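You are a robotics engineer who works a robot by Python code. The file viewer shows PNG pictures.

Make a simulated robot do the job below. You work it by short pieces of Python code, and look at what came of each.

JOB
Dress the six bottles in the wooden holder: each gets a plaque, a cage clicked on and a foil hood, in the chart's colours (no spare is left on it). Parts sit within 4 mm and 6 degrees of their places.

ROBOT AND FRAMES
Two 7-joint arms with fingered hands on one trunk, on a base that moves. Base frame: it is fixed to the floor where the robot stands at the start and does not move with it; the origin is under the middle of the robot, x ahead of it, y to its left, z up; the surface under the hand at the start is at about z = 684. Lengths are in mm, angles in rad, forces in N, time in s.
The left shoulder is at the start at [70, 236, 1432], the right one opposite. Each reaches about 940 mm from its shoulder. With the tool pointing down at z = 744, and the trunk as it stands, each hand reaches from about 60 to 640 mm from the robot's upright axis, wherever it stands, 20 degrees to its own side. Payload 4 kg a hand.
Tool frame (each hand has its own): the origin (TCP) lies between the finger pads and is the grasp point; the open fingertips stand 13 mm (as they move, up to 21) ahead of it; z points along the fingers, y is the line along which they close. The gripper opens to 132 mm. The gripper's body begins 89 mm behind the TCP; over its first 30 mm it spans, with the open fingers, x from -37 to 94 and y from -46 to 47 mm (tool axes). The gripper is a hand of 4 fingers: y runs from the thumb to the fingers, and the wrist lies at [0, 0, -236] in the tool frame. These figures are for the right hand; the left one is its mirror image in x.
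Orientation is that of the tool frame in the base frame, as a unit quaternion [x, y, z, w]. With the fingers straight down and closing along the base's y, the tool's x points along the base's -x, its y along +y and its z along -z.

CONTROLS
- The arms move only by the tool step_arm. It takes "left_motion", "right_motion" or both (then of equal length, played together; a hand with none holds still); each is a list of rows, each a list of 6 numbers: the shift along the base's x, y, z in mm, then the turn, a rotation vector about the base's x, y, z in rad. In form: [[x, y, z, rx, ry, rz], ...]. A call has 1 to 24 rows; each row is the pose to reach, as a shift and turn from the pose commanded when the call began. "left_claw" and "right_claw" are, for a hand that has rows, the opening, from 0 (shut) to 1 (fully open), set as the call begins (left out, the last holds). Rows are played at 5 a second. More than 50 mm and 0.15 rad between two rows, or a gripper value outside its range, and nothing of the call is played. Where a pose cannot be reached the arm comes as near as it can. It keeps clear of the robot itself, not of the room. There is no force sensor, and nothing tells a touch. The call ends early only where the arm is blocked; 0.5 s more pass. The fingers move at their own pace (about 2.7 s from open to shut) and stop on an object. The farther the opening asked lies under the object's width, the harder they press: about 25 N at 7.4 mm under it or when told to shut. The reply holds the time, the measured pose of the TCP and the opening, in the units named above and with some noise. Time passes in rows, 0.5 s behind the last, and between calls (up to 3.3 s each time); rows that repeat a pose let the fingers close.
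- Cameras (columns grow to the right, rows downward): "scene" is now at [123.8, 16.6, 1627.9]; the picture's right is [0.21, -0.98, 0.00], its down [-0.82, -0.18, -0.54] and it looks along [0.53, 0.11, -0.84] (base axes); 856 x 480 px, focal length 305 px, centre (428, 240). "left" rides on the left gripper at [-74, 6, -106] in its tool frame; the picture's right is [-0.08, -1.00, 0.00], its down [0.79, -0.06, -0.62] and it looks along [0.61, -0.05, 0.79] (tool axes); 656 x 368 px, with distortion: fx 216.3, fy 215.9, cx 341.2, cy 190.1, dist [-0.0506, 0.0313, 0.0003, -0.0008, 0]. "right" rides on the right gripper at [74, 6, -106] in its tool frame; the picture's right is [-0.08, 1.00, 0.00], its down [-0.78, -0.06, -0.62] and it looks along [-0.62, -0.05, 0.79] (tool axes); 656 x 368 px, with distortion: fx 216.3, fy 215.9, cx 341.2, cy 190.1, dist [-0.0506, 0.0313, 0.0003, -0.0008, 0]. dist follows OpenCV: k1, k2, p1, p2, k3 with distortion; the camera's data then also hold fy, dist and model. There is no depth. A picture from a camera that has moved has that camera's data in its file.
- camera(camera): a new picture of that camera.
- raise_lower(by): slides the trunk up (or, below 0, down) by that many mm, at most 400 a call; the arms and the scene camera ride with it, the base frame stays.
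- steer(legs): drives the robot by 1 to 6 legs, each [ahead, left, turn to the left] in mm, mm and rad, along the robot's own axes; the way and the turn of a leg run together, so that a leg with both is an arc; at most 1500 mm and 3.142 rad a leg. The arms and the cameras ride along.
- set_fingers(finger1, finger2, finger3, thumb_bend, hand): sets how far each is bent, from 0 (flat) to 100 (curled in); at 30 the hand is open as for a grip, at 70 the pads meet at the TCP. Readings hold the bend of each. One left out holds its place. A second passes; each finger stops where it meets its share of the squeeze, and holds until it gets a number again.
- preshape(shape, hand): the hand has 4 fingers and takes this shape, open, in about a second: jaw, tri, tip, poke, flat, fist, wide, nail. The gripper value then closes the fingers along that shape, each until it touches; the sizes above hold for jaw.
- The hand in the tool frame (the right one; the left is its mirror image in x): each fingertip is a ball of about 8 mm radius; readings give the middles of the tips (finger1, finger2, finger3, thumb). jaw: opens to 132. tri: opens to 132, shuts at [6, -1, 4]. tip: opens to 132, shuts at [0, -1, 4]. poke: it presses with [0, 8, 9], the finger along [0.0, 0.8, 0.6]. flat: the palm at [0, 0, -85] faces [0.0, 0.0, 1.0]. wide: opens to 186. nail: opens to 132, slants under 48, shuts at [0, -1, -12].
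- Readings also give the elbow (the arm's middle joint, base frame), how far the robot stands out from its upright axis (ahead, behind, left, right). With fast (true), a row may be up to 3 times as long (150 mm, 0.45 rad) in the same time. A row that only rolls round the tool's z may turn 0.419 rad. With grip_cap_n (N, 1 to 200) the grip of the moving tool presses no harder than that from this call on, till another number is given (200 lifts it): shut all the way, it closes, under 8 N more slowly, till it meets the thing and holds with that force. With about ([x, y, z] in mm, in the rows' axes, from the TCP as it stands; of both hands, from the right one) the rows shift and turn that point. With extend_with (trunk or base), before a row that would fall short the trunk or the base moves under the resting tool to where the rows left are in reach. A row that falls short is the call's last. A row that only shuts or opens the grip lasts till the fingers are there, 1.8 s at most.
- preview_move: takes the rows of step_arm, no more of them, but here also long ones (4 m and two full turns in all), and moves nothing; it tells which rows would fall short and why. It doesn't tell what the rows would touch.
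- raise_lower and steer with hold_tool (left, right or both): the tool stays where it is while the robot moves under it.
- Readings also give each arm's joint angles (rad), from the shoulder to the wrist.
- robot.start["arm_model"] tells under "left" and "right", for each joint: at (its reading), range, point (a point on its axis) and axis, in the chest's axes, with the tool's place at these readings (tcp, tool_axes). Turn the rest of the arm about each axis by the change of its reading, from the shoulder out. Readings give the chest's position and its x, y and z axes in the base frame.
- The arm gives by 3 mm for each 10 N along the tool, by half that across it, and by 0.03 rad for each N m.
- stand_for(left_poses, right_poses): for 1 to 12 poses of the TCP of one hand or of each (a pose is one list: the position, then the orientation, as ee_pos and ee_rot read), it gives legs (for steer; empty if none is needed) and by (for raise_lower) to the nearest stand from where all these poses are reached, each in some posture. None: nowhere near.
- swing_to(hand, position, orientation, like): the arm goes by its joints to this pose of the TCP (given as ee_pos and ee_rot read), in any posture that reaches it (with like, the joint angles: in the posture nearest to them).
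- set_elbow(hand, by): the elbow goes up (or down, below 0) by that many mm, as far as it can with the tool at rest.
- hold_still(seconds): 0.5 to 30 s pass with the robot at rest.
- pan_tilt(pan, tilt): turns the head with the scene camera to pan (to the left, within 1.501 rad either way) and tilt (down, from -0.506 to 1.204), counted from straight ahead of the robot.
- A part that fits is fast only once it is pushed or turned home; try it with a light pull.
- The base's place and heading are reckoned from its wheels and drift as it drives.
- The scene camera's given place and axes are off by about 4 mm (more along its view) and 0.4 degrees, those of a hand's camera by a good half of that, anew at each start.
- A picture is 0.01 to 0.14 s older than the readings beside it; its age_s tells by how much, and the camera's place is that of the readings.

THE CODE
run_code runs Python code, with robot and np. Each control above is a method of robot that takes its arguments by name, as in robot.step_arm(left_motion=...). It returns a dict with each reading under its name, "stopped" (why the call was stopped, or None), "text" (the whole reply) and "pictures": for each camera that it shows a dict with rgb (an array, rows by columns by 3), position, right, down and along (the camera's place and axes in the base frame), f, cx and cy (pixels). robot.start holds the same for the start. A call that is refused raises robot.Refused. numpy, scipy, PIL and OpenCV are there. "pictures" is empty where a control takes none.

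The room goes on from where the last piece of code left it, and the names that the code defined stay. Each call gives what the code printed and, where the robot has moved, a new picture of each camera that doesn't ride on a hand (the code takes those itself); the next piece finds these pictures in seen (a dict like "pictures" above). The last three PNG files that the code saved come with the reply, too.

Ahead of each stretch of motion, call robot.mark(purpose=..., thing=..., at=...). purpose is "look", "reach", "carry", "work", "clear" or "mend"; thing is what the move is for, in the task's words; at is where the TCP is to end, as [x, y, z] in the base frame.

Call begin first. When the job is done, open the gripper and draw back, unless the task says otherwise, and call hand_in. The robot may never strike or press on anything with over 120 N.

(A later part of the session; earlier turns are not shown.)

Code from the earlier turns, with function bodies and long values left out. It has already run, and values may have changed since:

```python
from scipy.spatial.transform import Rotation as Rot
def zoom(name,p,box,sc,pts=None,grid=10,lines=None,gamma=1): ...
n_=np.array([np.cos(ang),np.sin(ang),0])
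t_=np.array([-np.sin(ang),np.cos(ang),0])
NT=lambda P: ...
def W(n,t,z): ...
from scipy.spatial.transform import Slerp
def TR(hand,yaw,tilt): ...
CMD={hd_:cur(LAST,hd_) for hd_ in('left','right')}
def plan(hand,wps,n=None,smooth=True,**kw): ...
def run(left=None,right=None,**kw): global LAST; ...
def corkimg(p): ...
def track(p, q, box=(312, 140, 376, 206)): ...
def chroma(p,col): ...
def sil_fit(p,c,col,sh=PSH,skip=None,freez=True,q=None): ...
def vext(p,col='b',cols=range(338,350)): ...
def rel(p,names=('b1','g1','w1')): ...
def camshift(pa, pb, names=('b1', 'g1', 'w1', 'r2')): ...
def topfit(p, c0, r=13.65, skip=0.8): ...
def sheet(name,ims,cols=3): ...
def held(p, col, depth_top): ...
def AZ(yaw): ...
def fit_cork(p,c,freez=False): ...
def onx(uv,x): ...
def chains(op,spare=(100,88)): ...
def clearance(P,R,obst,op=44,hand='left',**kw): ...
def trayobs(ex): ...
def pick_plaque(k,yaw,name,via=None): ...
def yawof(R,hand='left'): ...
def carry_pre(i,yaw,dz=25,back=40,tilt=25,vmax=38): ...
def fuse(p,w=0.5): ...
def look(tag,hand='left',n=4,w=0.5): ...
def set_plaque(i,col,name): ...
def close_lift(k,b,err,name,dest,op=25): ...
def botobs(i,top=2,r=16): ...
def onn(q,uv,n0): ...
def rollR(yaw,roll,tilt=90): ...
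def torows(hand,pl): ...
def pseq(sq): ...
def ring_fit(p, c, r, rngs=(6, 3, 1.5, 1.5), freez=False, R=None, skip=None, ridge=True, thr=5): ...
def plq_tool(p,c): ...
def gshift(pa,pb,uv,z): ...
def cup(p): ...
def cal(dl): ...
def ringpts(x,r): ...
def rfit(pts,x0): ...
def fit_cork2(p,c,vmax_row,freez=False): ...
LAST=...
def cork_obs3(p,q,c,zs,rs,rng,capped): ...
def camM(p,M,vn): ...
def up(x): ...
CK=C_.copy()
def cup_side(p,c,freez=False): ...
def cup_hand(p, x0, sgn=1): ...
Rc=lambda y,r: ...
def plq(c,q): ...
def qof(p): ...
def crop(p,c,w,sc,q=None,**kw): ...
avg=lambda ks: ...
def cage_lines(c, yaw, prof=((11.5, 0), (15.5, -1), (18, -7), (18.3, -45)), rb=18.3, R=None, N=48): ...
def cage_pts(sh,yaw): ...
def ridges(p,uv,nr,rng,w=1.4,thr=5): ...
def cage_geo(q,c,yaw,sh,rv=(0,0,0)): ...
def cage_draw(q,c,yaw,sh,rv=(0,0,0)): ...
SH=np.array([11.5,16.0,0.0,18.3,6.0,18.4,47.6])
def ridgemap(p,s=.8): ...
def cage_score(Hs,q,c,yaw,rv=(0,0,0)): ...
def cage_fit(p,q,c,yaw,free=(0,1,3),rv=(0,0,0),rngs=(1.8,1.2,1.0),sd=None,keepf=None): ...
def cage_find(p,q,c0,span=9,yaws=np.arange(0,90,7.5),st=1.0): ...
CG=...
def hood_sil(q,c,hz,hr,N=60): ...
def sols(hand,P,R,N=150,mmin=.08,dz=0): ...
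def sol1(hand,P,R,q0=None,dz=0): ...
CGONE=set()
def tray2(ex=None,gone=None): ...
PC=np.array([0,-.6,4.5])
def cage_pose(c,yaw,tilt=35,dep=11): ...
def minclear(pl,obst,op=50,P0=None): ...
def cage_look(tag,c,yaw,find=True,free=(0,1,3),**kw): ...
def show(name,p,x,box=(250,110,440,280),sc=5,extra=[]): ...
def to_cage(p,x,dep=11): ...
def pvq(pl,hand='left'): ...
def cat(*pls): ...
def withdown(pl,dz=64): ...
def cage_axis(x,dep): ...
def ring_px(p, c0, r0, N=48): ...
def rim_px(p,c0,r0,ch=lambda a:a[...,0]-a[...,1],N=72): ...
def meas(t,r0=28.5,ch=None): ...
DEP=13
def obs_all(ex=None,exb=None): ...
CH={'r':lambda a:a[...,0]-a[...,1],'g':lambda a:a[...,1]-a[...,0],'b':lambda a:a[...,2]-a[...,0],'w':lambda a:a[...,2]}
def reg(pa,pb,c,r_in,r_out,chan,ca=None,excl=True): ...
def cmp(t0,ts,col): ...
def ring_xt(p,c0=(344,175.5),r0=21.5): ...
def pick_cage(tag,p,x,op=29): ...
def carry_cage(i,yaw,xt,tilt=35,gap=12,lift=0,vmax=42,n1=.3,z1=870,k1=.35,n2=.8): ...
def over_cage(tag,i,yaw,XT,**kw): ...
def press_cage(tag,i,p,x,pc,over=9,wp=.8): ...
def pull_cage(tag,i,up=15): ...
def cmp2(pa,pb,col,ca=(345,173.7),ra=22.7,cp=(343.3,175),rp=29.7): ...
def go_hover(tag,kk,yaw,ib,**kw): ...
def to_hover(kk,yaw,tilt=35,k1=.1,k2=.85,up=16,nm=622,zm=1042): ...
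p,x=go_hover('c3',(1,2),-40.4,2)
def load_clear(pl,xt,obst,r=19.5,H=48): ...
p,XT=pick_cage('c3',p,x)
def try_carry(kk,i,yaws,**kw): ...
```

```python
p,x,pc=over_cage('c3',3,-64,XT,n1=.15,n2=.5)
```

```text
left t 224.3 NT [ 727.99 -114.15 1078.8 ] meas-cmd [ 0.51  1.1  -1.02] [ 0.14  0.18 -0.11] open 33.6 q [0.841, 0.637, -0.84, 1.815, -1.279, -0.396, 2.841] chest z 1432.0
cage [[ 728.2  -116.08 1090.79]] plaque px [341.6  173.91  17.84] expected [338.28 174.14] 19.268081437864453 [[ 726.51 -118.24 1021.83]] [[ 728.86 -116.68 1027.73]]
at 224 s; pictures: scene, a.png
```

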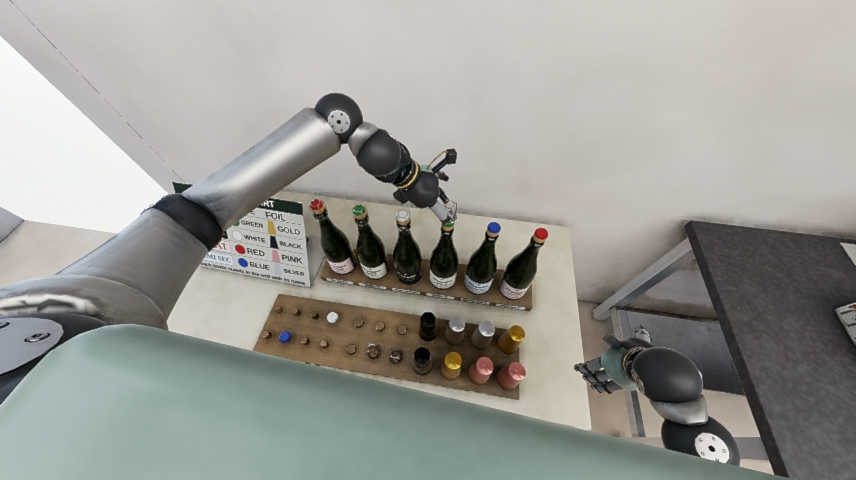

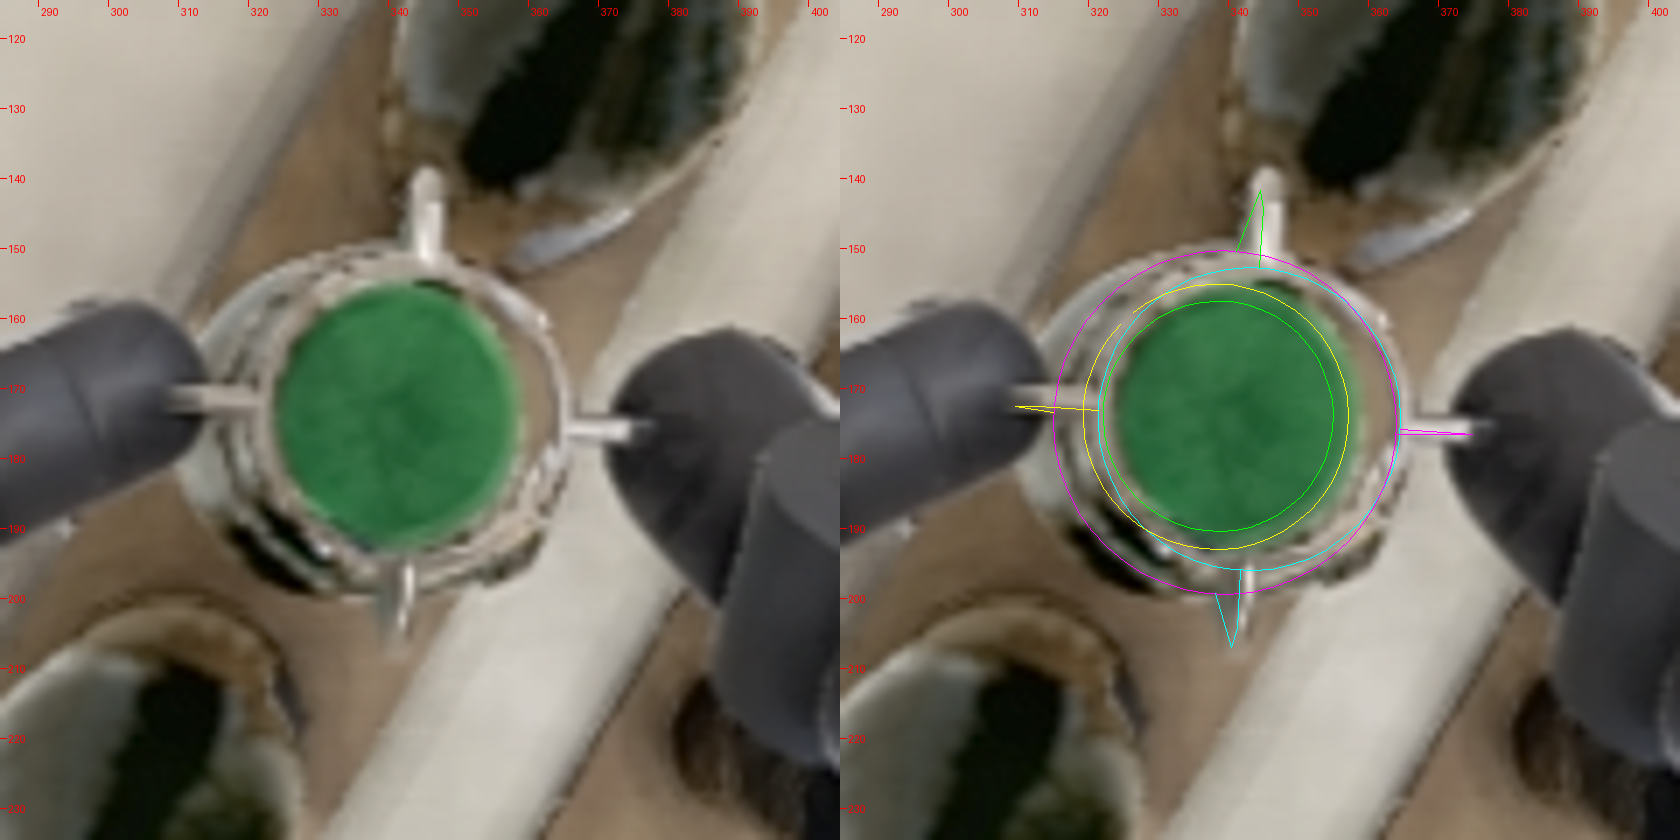

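```python
pa=press_cage('c3',3,p,x,pc,wp=.4)
zoom('a.png',pa,(285,115,405,235),6,gamma=.75)
```

```text
shift [ 0.04 -1.26] 59.49222886976327
left t 226.4 NT [ 727.37 -115.74 1016.2 ] meas-cmd [0.27 0.65 4.87] [-0.12 -0.46  0.16] open 33.8 q [0.749, 0.634, -0.901, 1.731, -1.107, -0.428, 2.676] chest z 1432.1
lag 5.795286065775372 Pz 1017.1231711480134
at 226 s; pictures: scene, a.png
```

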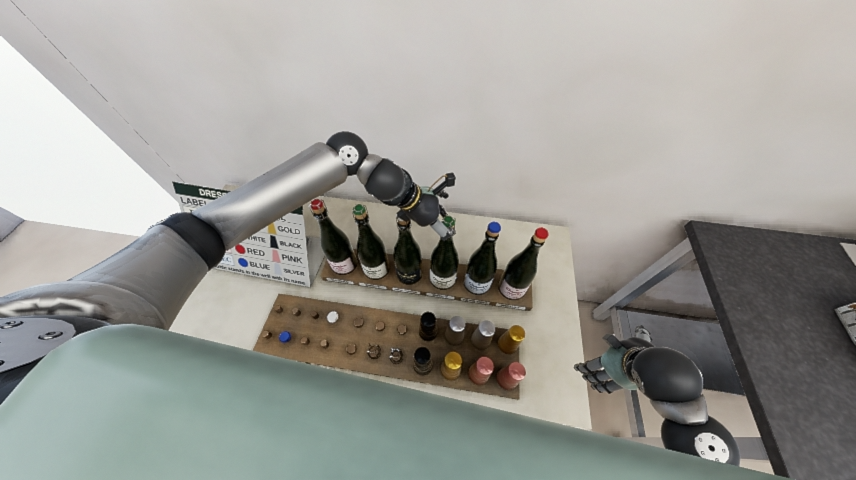

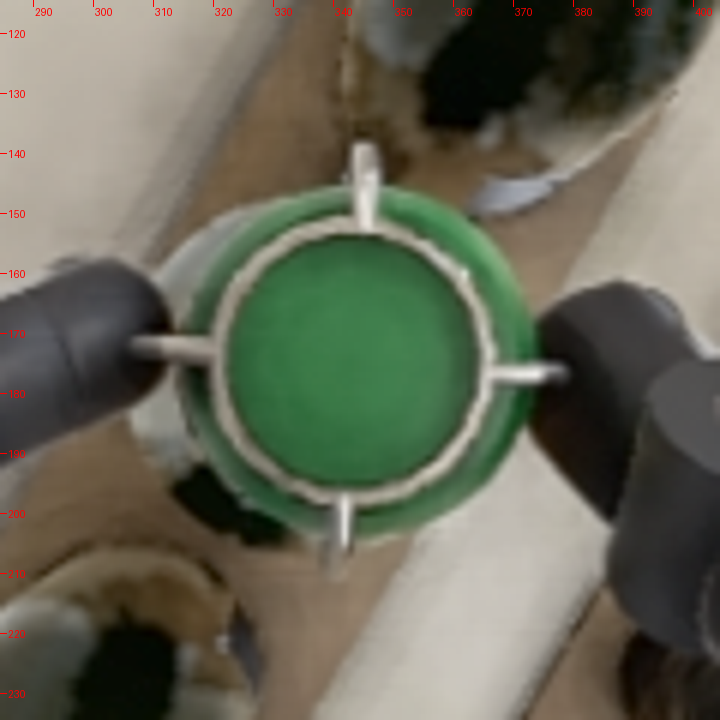

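```python
pb=pull_cage('c3',3,16)
cmp2(pa,pb,'g',ca=(343.3,174.5),cp=(343.5,174.5))
```

```text
left t 227.7 NT [ 726.33 -115.37 1025.3 ] meas-cmd [-0.83  0.75 -2.03] [ 0.14  0.18 -0.11] open 34.6 q [0.763, 0.637, -0.892, 1.749, -1.14, -0.422, 2.707] chest z 1431.1
lag -1.3466145757320191 Pz 1025.981270506506
ring 22.72882934627159 rim [344.33 174.67  29.38] ratio 0.773 | ring scale 0.9302 plaque 0.9333 hand up 8.6 cage up 0.2 Pz up 8.9
at 228 s; pictures: scene, a.png
```

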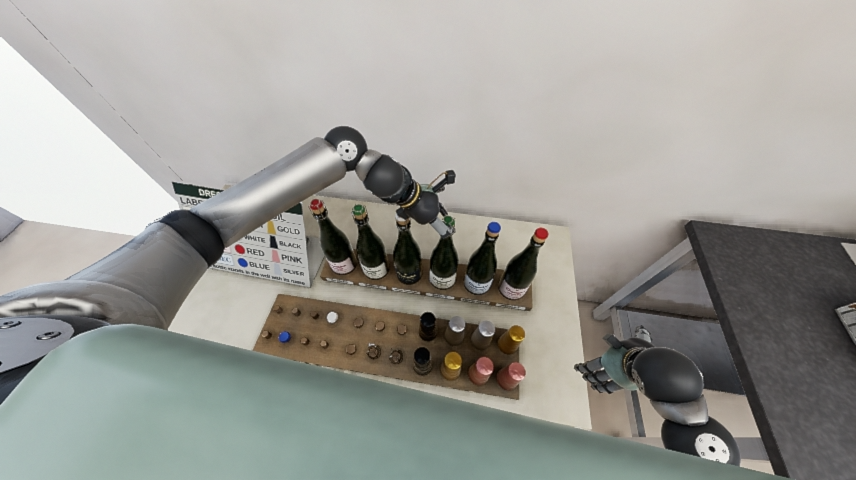

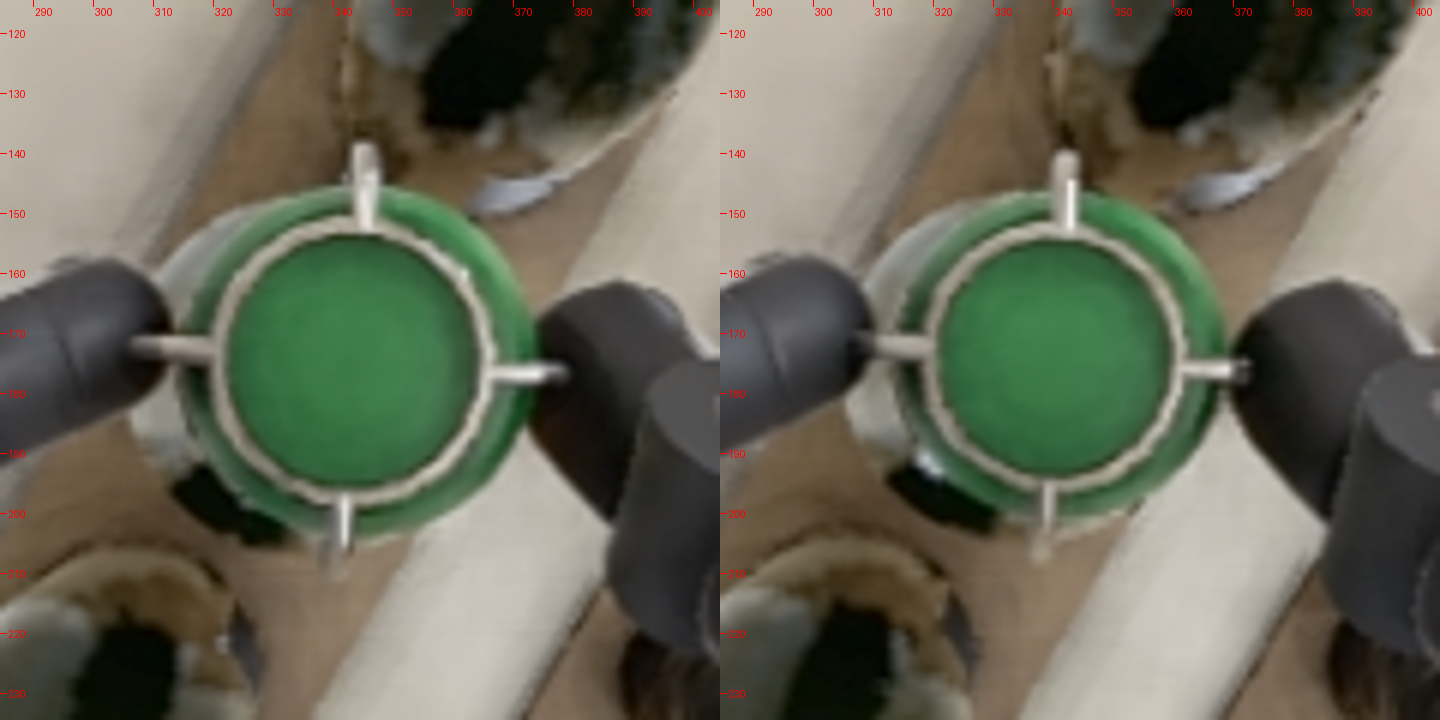

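```python
CGONE.add((1,2)); qn=np.array(LAST['left_joint angles'])
for i in(4,5):
    for tilt in(35,40,45):
        s=''
        for yaw in(-55,-62,-70,-78,-86):
            R=TR('left',yaw,tilt); Pn=CK[i]+[0,0,2.3-DEP]-R@PC
            q1,e1,m1,_=sol1('left',Pn+[0,0,60],R,qn); q2,e2,m2,_=sol1('left',Pn-[0,0,8],R,qn)
            s+=' | %d: %s %s c%.0f'%(yaw,'%.2f'%m1 if e1<1.5 else '--','%.2f'%m2 if e2<1.5 else '--',clearance(Pn-[0,0,6],R,botobs(i,4,19.5),op=48,spare=(100,88,78))[0])
        print(i,tilt,s)
for kk,g in(((0,1),set(CGONE)),((0,2),CGONE|{(0,1)}),((0,2),set(CGONE)),((0,1),CGONE|{(0,2)})):
    print(kk,[(tilt,clearance(*cage_pose(CG[kk][0],CG[kk][1]-90,tilt,DEP+1),tray2(kk,g),op=48,spare=(100,88,78))) for tilt in(35,40,45)])
```

```text
4 35  | -55: -- 0.28 c13 | -62: 0.06 0.32 c19 | -70: 0.15 0.35 c25 | -78: 0.24 0.40 c31 | -86: 0.33 0.46 c37
4 40  | -55: 0.13 0.43 c8 | -62: 0.17 0.43 c13 | -70: 0.23 0.43 c18 | -78: 0.31 0.47 c24 | -86: 0.39 0.52 c29
4 45  | -55: 0.28 0.58 c3 | -62: 0.29 0.53 c7 | -70: 0.32 0.52 c11 | -78: 0.38 0.54 c16 | -86: 0.44 0.58 c21
5 35  | -55: 0.10 0.33 c14 | -62: 0.18 0.39 c19 | -70: 0.23 0.40 c25 | -78: 0.28 0.44 c31 | -86: 0.34 0.48 c37
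5 40  | -55: 0.30 0.41 c9 | -62: 0.30 0.46 c14 | -70: 0.32 0.50 c19 | -78: 0.35 0.51 c24 | -86: 0.40 0.54 c30
5 45  | -55: 0.40 0.49 c4 | -62: 0.43 0.52 c8 | -70: 0.40 0.57 c12 | -78: 0.42 0.58 c17 | -86: 0.45 0.59 c22
(0, 1) [(35, (np.float64(12.084690073905406), (1, 0))), (40, (np.float64(10.40823499573818), (1, 0))), (45, (np.float64(8.726528428960968), (1, 0)))]
(0, 2) [(35, (np.float64(14.102426589134051), 'board')), (40, (np.float64(12.446081800996875), 'board')), (45, (np.float64(10.895173695578773), 'board'))]
(0, 2) [(35, (np.float64(-8.743520420498221), (0, 1))), (40, (np.float64(-10.563141880366375), (0, 1))), (45, (np.float64(-11.136357204330558), (0, 1)))]
(0, 1) [(35, (np.float64(12.084690073905406), (1, 0))), (40, (np.float64(10.40823499573818), (1, 0))), (45, (np.float64(8.726528428960968), (1, 0)))]
at 228 s; pictures: none, as the robot has not moved
```

```python
p,x=go_hover('c4',(0,1),-44.5,3)
```

```text
(np.float64(9.3), 'n2', np.float64(3.8)) (np.float64(12.684797969582846), (1, 0)) 16 ok
left t 231.4 NT [465.67  52.43 758.3 ] meas-cmd [-0.08 -0.13  0.01] [-0.11 -0.19 -0.19] open 47.9 q [-0.202, 0.949, -1.0, 1.758, 0.063, -0.291, 2.122] chest z 1432.7
c4hover cage [468.03  51.47 737.6 ] yaw 46.4 tilt [0. 0.] score 4.4 res 0.22 n 116 P [465.27  52.09 758.84]
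at 231 s; pictures: scene, a.png
```

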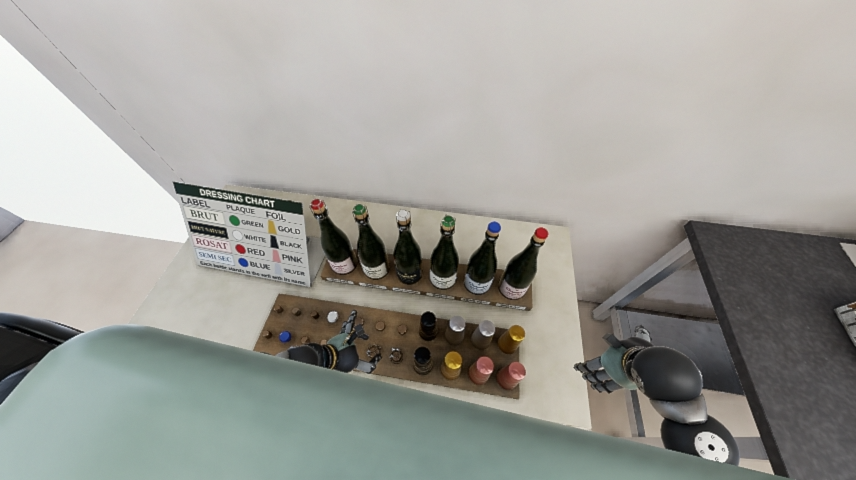

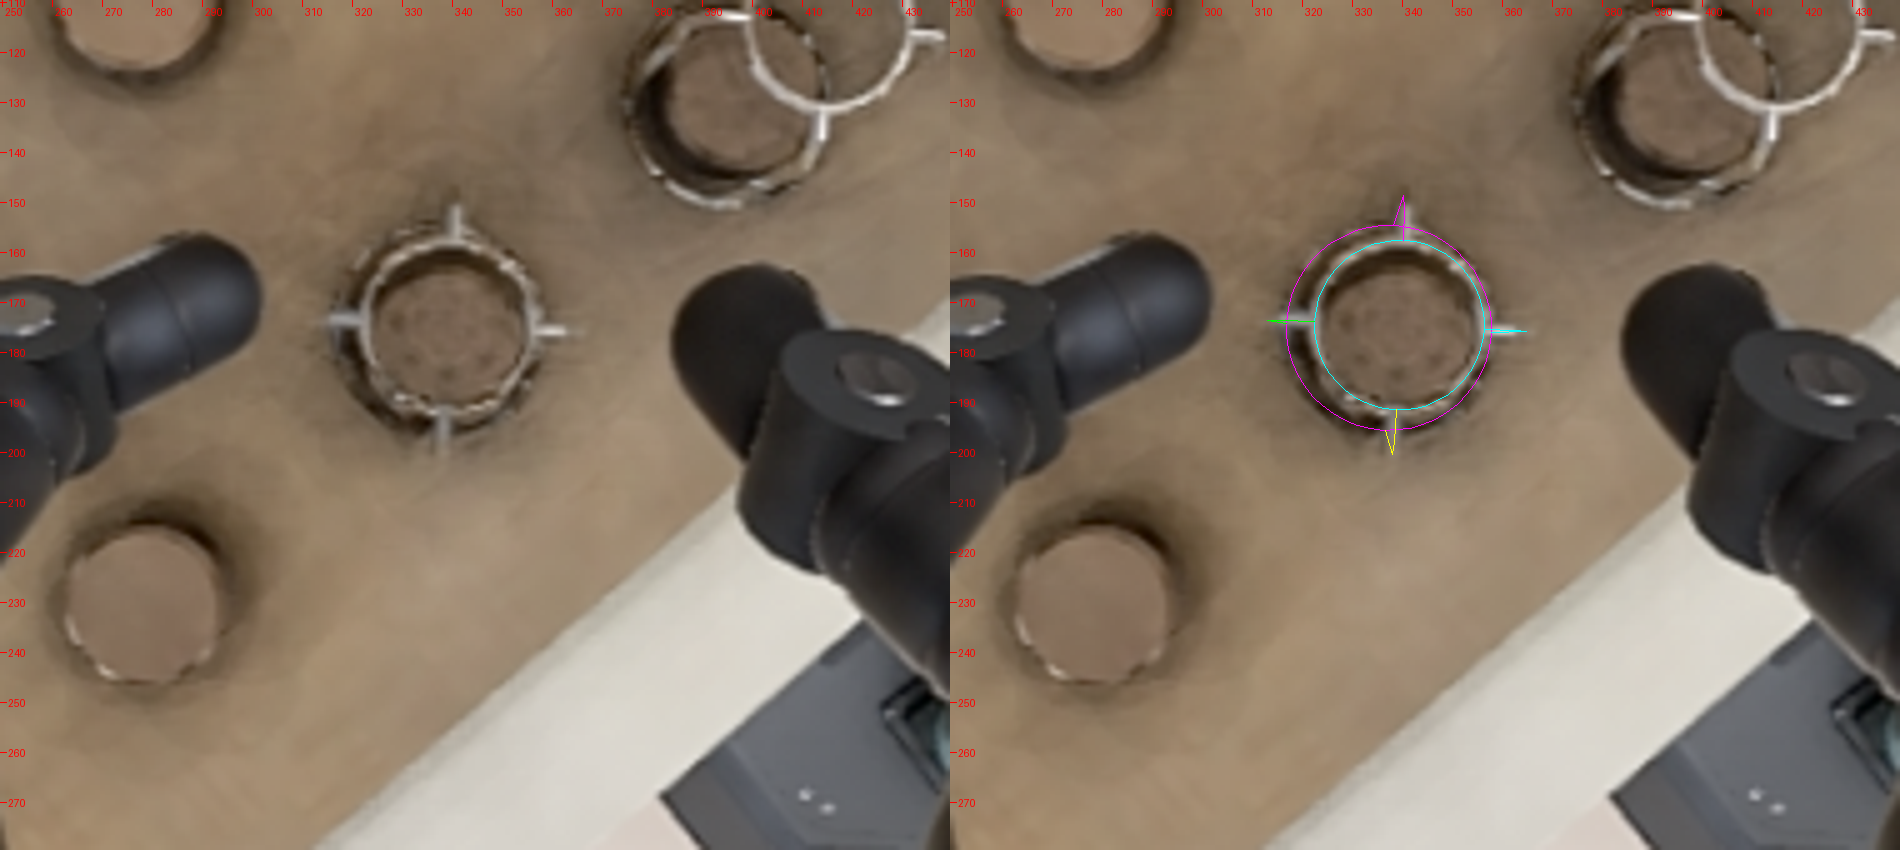

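```python
p,XT=pick_cage('c4',p,x)
for n1,n2 in((.25,.6),(.35,.7),(.3,.5)):
    print(n1,n2); try_carry((0,1),4,(-72,-78),n1=n1,n2=n2)
```

```text
left t 232.4 NT [467.36  54.58 728.6 ] meas-cmd [0.12 0.47 1.87] [-0.07 -0.2  -0.29] open 47.9 q [-0.185, 0.883, -1.004, 1.632, 0.056, -0.227, 2.1] chest z 1432.7
left over [-0.37 -1.53 -0.94] [348.04 172.6   21.13]
left t 233.5 NT [465.62  52.24 726.6 ] meas-cmd [-1.   -0.97  0.33] [-0.08 -0.08 -0.2 ] open 35.0 q [-0.187, 0.878, -1.005, 1.628, 0.058, -0.229, 2.096] chest z 1432.7
in hand [-8.75 -0.18 -7.53] [345.04 173.28  21.67] [0.52 0.1  1.87]
0.25 0.6
-72 18 ok (np.float64(24.879981953419104), 'B3') (np.float64(15.0), 'n3', np.float64(11.9)) (np.float64(26.1), (0, 2), np.float64(3.1))
-78 18 ok (np.float64(29.179248172712093), 'B3') (np.float64(12.9), 'n3', np.float64(11.9)) (np.float64(26.1), (0, 2), np.float64(3.1))
0.35 0.7
-72 18 ok (np.float64(24.879981953419104), 'B3') (np.float64(9.5), 'n3', np.float64(11.9)) (np.float64(26.4), (0, 2), np.float64(3.1))
-78 18 ok (np.float64(29.179248172712093), 'B3') (np.float64(7.6), 'n3', np.float64(11.5)) (np.float64(26.4), (0, 2), np.float64(3.1))
0.3 0.5
-72 18 ok (np.float64(24.879981953419104), 'B3') (np.float64(17.4), (1, 0), np.float64(0.0)) (np.float64(26.3), (0, 2), np.float64(2.9))
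-78 18 ok (np.float64(29.179248172712093), 'B3') (np.float64(17.4), (1, 0), np.float64(0.0)) (np.float64(26.3), (0, 2), np.float64(2.9))
at 233 s; pictures: scene, a.png
```

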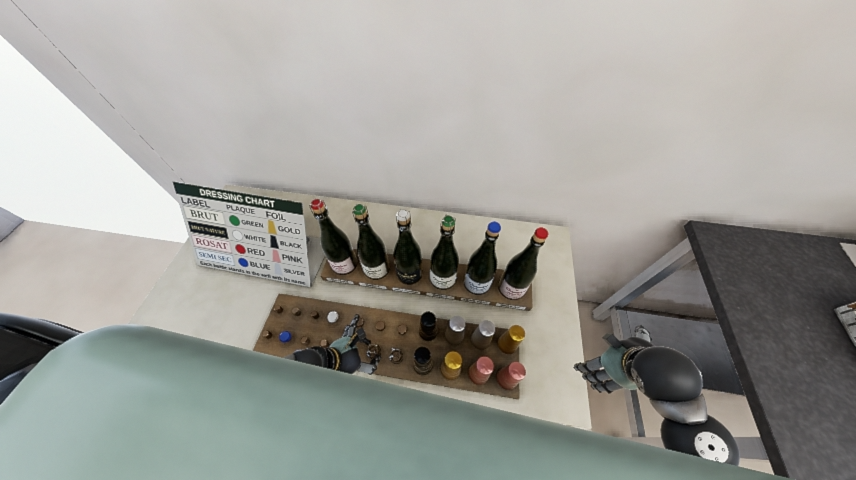

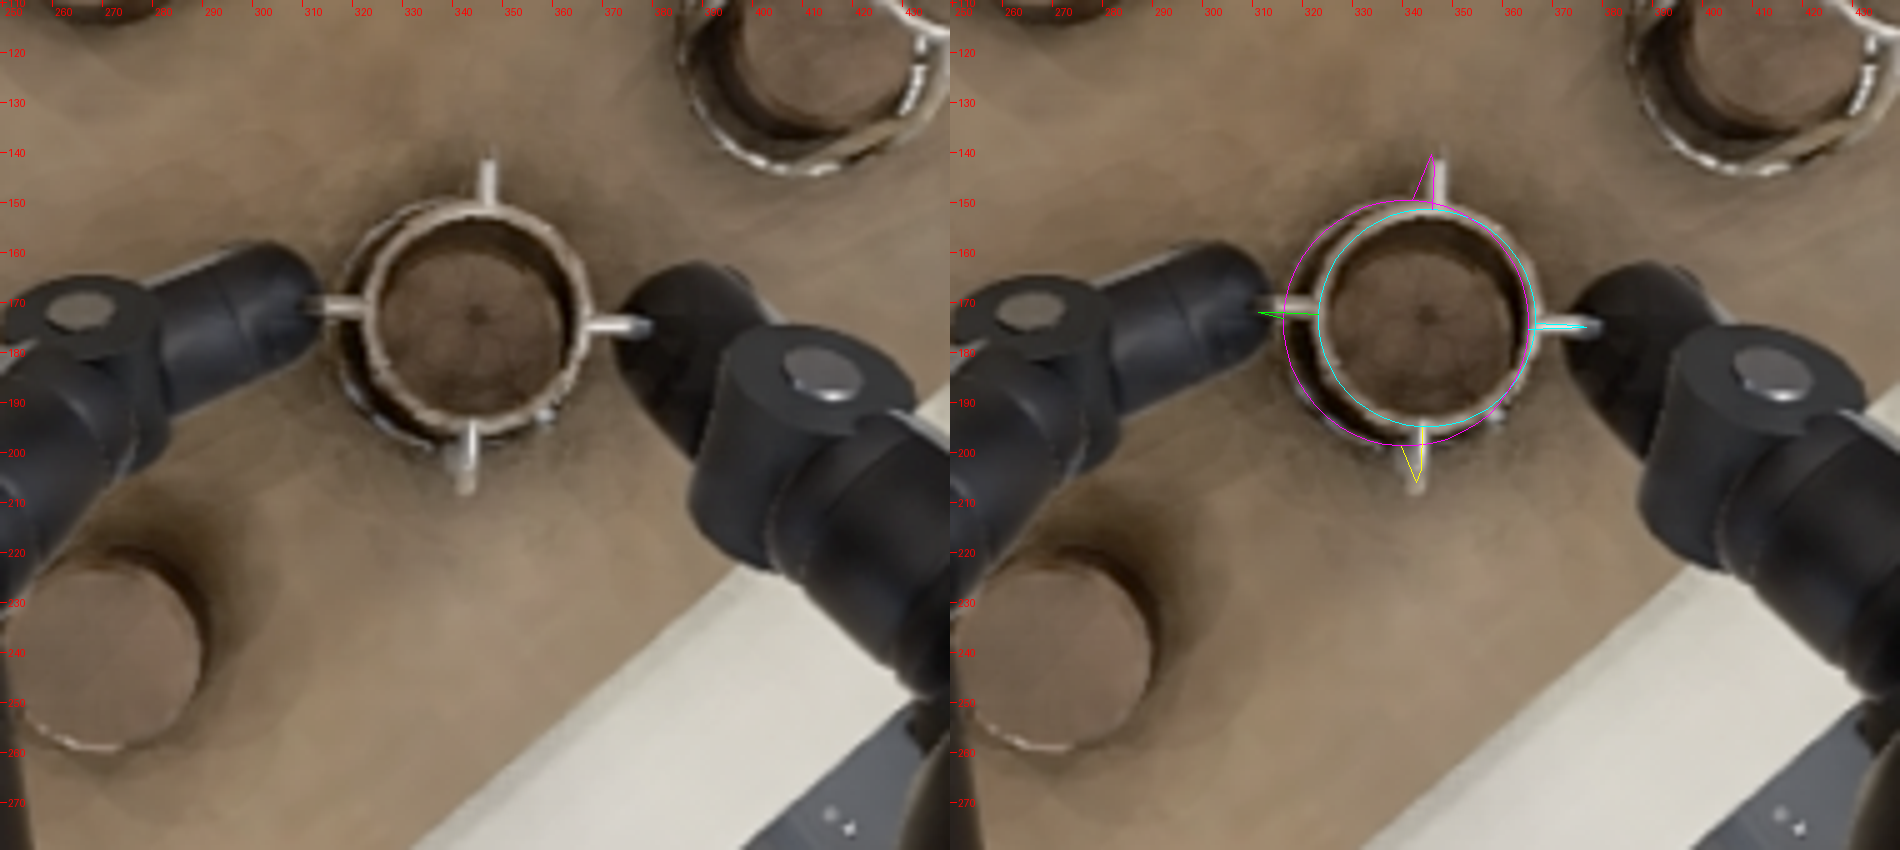

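```python
p,x,pc=over_cage('c4',4,-74,XT,n1=.3,n2=.5)
```

```text
left t 237.6 NT [ 727.33 -224.86 1078.7 ] meas-cmd [-0.39  0.63 -0.67] [ 0.06  0.23 -0.03] open 35.0 q [0.984, 0.391, -0.998, 1.606, -1.255, -0.377, 2.756] chest z 1430.8
cage [[ 727.24 -228.08 1090.87]] plaque px [341.41 172.86  17.58] expected [338.76 173.72] 19.30581437327946 [[ 726.29 -229.79 1021.83]] [[ 728.16 -228.36 1027.73]]
at 238 s; pictures: scene, a.png
```

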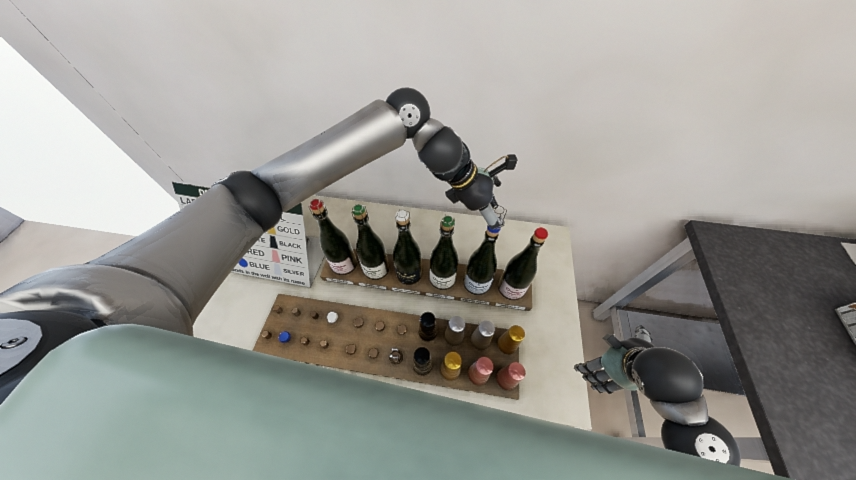

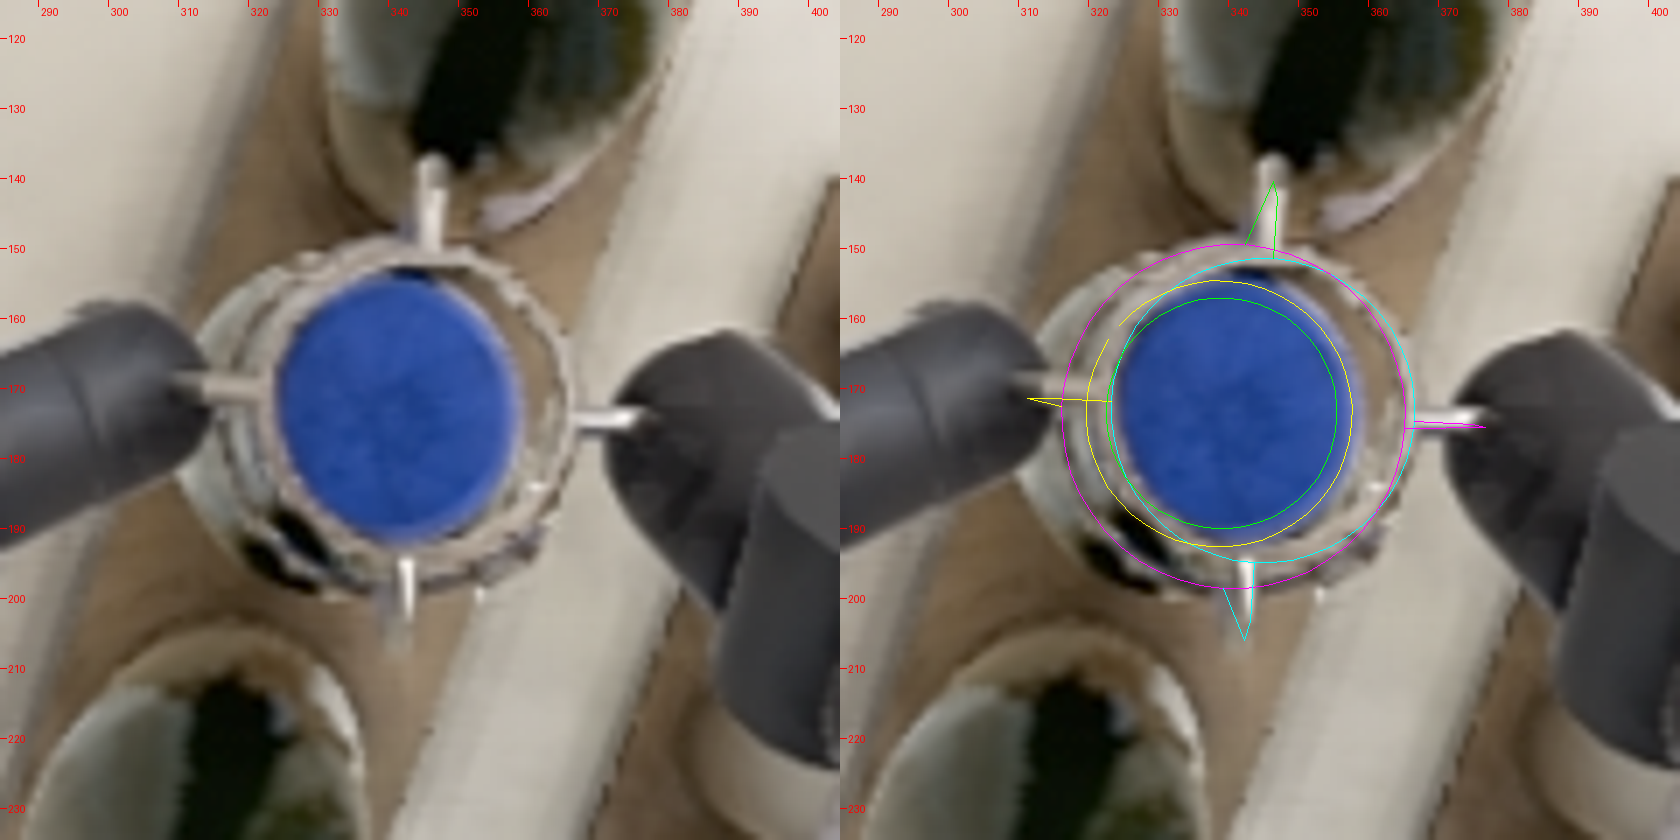

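```python
pa=press_cage('c4',4,p,x,pc,wp=.35)
v=ring_px(pa,(344.5,173),22.7)[0]; w=rim_px(pa,(343.5,174),29.5,CH['b']); print(v,w,v[2]/w[2])
if 0.755<v[2]/w[2]<0.782 and pa['P'][2]<1019:
    pb=pull_cage('c4',4,16); cmp2(pa,pb,'b',ca=v[:2],cp=w[:2])
else: zoom('a.png',pa,(285,115,405,235),6,gamma=.75)
```

```text
shift [ 0.46 -0.69] 59.56796813966639
left t 239.7 NT [ 729.52 -227.59 1016.6 ] meas-cmd [ 1.95 -0.78  5.8 ] [-0.13 -0.33  0.03] open 35.4 q [0.902, 0.389, -1.059, 1.515, -1.096, -0.389, 2.599] chest z 1431.7
lag 6.17176838821797 Pz 1016.970704275408
[343.83 173.07  22.54] [344.91 173.6   29.28] 0.7698141351149291
left t 241.0 NT [ 727.51 -226.97 1024.5 ] meas-cmd [-0.15 -0.68 -2.3 ] [0.25 0.12 0.03] open 34.2 q [0.915, 0.389, -1.051, 1.534, -1.127, -0.394, 2.63] chest z 1430.6
lag -1.212716659846592 Pz 1025.5862192273435
ring 22.53567032614604 rim [344.9  173.6   29.28] ratio 0.770 | ring scale 0.9339 plaque 0.9373 hand up 8.1 cage up 0.1 Pz up 8.6
at 241 s; pictures: scene, a.png
```

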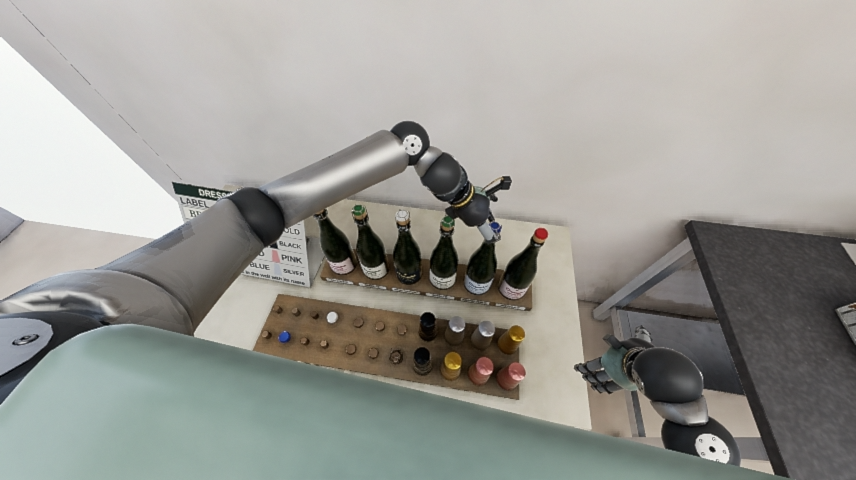

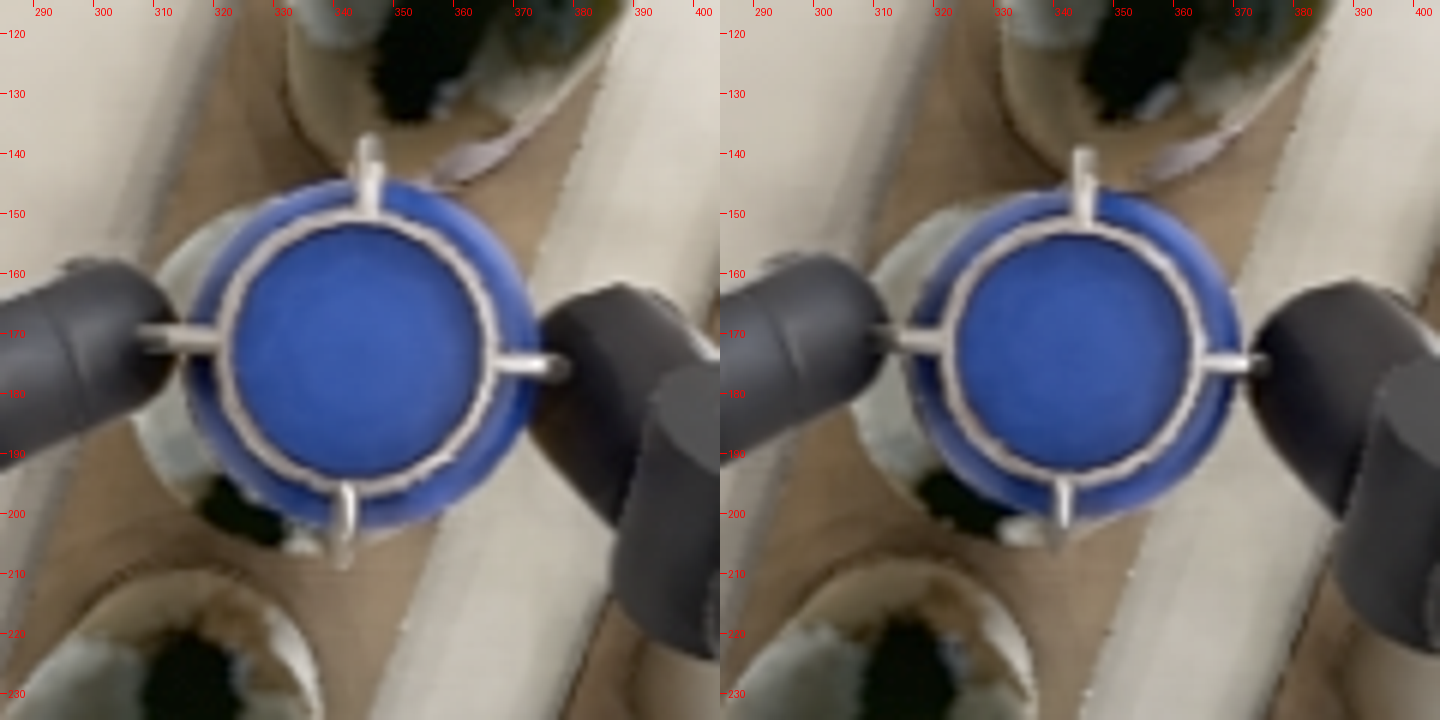

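```python
CGONE.add((0,1))
def go_hover(tag,kk,yaw,ib,**kw):
    pl,Pg,Rg=to_hover(kk,yaw,**kw); mc=minclear(pl,obs_all(kk,ib)); m2=minclear((pl[0][2:],pl[1][2:]),obs_all(kk)); cg=clearance(Pg,Rg,tray2(kk),op=48,spare=(100,88,78)); r_=pvq(withdown(pl,30)); print(mc,m2,cg,len(pl[0]),r_)
    if r_!='ok' or min(mc[0],m2[0])<9 or cg[0]<5: return None,None
    robot.mark(purpose='reach',thing='cage',at=[float(v) for v in Pg])
    if not run(left=pl,left_claw=48/132): return None,None
    p,x=cage_look(tag+'hover',*CG[kk]); show('a.png',p,x); return p,x
p,x=go_hover('c5',(0,2),-45,4,zm=1052,nm=615)
```

```text
(np.float64(15.8), 'n3', np.float64(4.1)) (np.float64(15.8), 'n3', np.float64(2.2)) (np.float64(15.102426589134051), 'board') 16 ok
left t 244.7 NT [460.65 -12.98 758.  ] meas-cmd [-2.01  0.8  -0.29] [ 0.17  0.19 -0.25] open 47.4 q [-0.096, 0.855, -1.155, 1.775, 0.134, -0.424, 2.101] chest z 1431.5
c5hover cage [465.44 -16.42 737.6 ] yaw 42.6 tilt [0. 0.] score 4.8 res 0.26 n 112 P [460.72 -13.92 758.64]
at 245 s; pictures: scene, a.png
```

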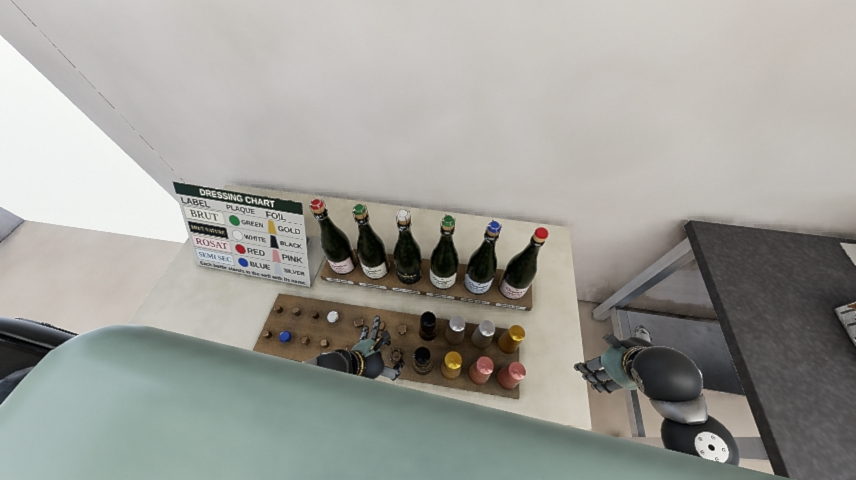

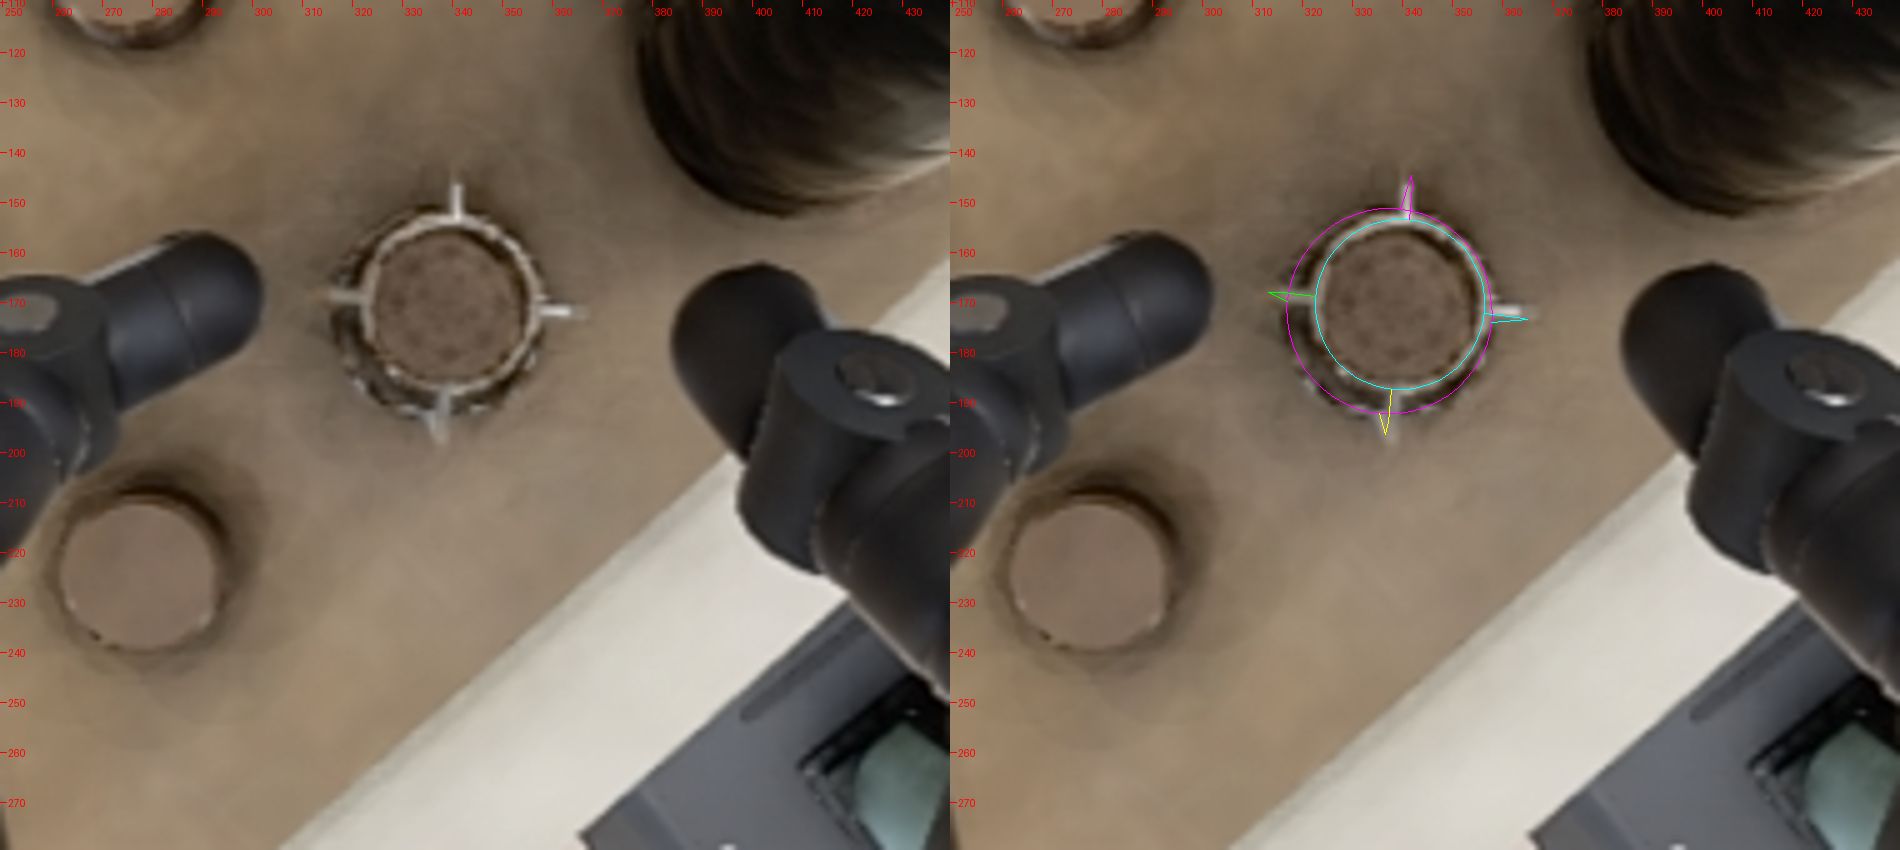

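```python
x[3]=44.5; x[:3]=x[:3]-(TR('left',-45,35)[:,1])*1.2
p,XT=pick_cage('c5',p,x)
def carry_cage(i,yaw,xt,tilt=35,gap=12,lift=0,vmax=42,n1=.3,z1=870,k1=.35,n2=.8,t1=.15):
    P0,R0=CMD['left']; y0=yawof(R0); R=TR('left',yaw,tilt)
    Ph=CK[i]+[0,0,2+gap+SH[6]]-R@xt; a=NT(P0)[0]; e=NT(Ph)[0]; f=lambda u,v,k:u+(v-u)*k
    wps=[(P0+[0,0,lift],R0)] if lift else []
    wps+=[(W(f(a[0],650,n1),f(a[1],e[1],t1),z1),TR('left',f(y0,yaw,k1),tilt)),(W(f(a[0],650,n2),f(a[1],e[1],.65),e[2]-45),TR('left',f(y0,yaw,.8),tilt)),
          (W(e[0]-36,f(a[1],e[1],.93),e[2]+4),TR('left',f(y0,yaw,.98),tilt)),(Ph,R)]
    return plan('left',wps,vmax=vmax,wmax=.12,v0=10,v1=6,acc=9)
for n1,n2 in((.25,.5),(.2,.4)):
    print(n1,n2); try_carry((0,2),5,(-66,-74),n1=n1,n2=n2,t1=.06,z1=880,k1=.25)
```

```text
left t 245.7 NT [463.41 -13.89 727.7 ] meas-cmd [-1.8   1.05  0.76] [ 0.03  0.08 -0.31] open 47.4 q [-0.086, 0.785, -1.155, 1.648, 0.129, -0.361, 2.089] chest z 1431.5
left over [0.63 1.08 0.93] [343.39 174.43  21.51]
left t 246.8 NT [463.11 -15.05 727.1 ] meas-cmd [-2.08 -1.12 -0.31] [ 0.15  0.08 -0.24] open 34.6 q [-0.086, 0.787, -1.155, 1.651, 0.127, -0.363, 2.089] chest z 1431.5
in hand [-7.   -0.62 -7.68] [345.56 176.21  21.51] [-0.84  0.85  1.  ]
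0.25 0.5
-66 19 row 12, 13, 14, 15 (row 12: joint 5, 7 at its end (1 is at the shoulder); short by 22.0 mm and 0.017 rad; another posture of the arm reaches the last  (np.float64(23.137197298429136), 'B4') (np.float64(20.2), (1, 1), np.float64(0.0)) (np.float64(32.5), 'blackN', np.float64(4.3))
-74 19 ok (np.float64(28.875614419357127), 'B4') (np.float64(19.1), 'n4', np.float64(12.9)) (np.float64(32.5), 'blackN', np.float64(4.3))
0.2 0.4
-66 20 row 12, 13, 14, 15, 16 (row 12: joint 5, 7 at its end (1 is at the shoulder); short by 20.0 mm and 0.017 rad; another posture of the arm reaches the l (np.float64(23.137197298429136), 'B4') (np.float64(19.9), (1, 1), np.float64(0.0)) (np.float64(30.4), 'blackN', np.float64(5.1))
-74 20 row 13, 14 (row 13: joint 5, 7 at its end (1 is at the shoulder); short by 31.0 mm and 0.017 rad; another posture of the arm reaches the last pose; wi (np.float64(28.875614419357127), 'B4') (np.float64(19.9), (1, 1), np.float64(0.0)) (np.float64(30.4), 'blackN', np.float64(5.1))
at 247 s; pictures: scene, a.png
```

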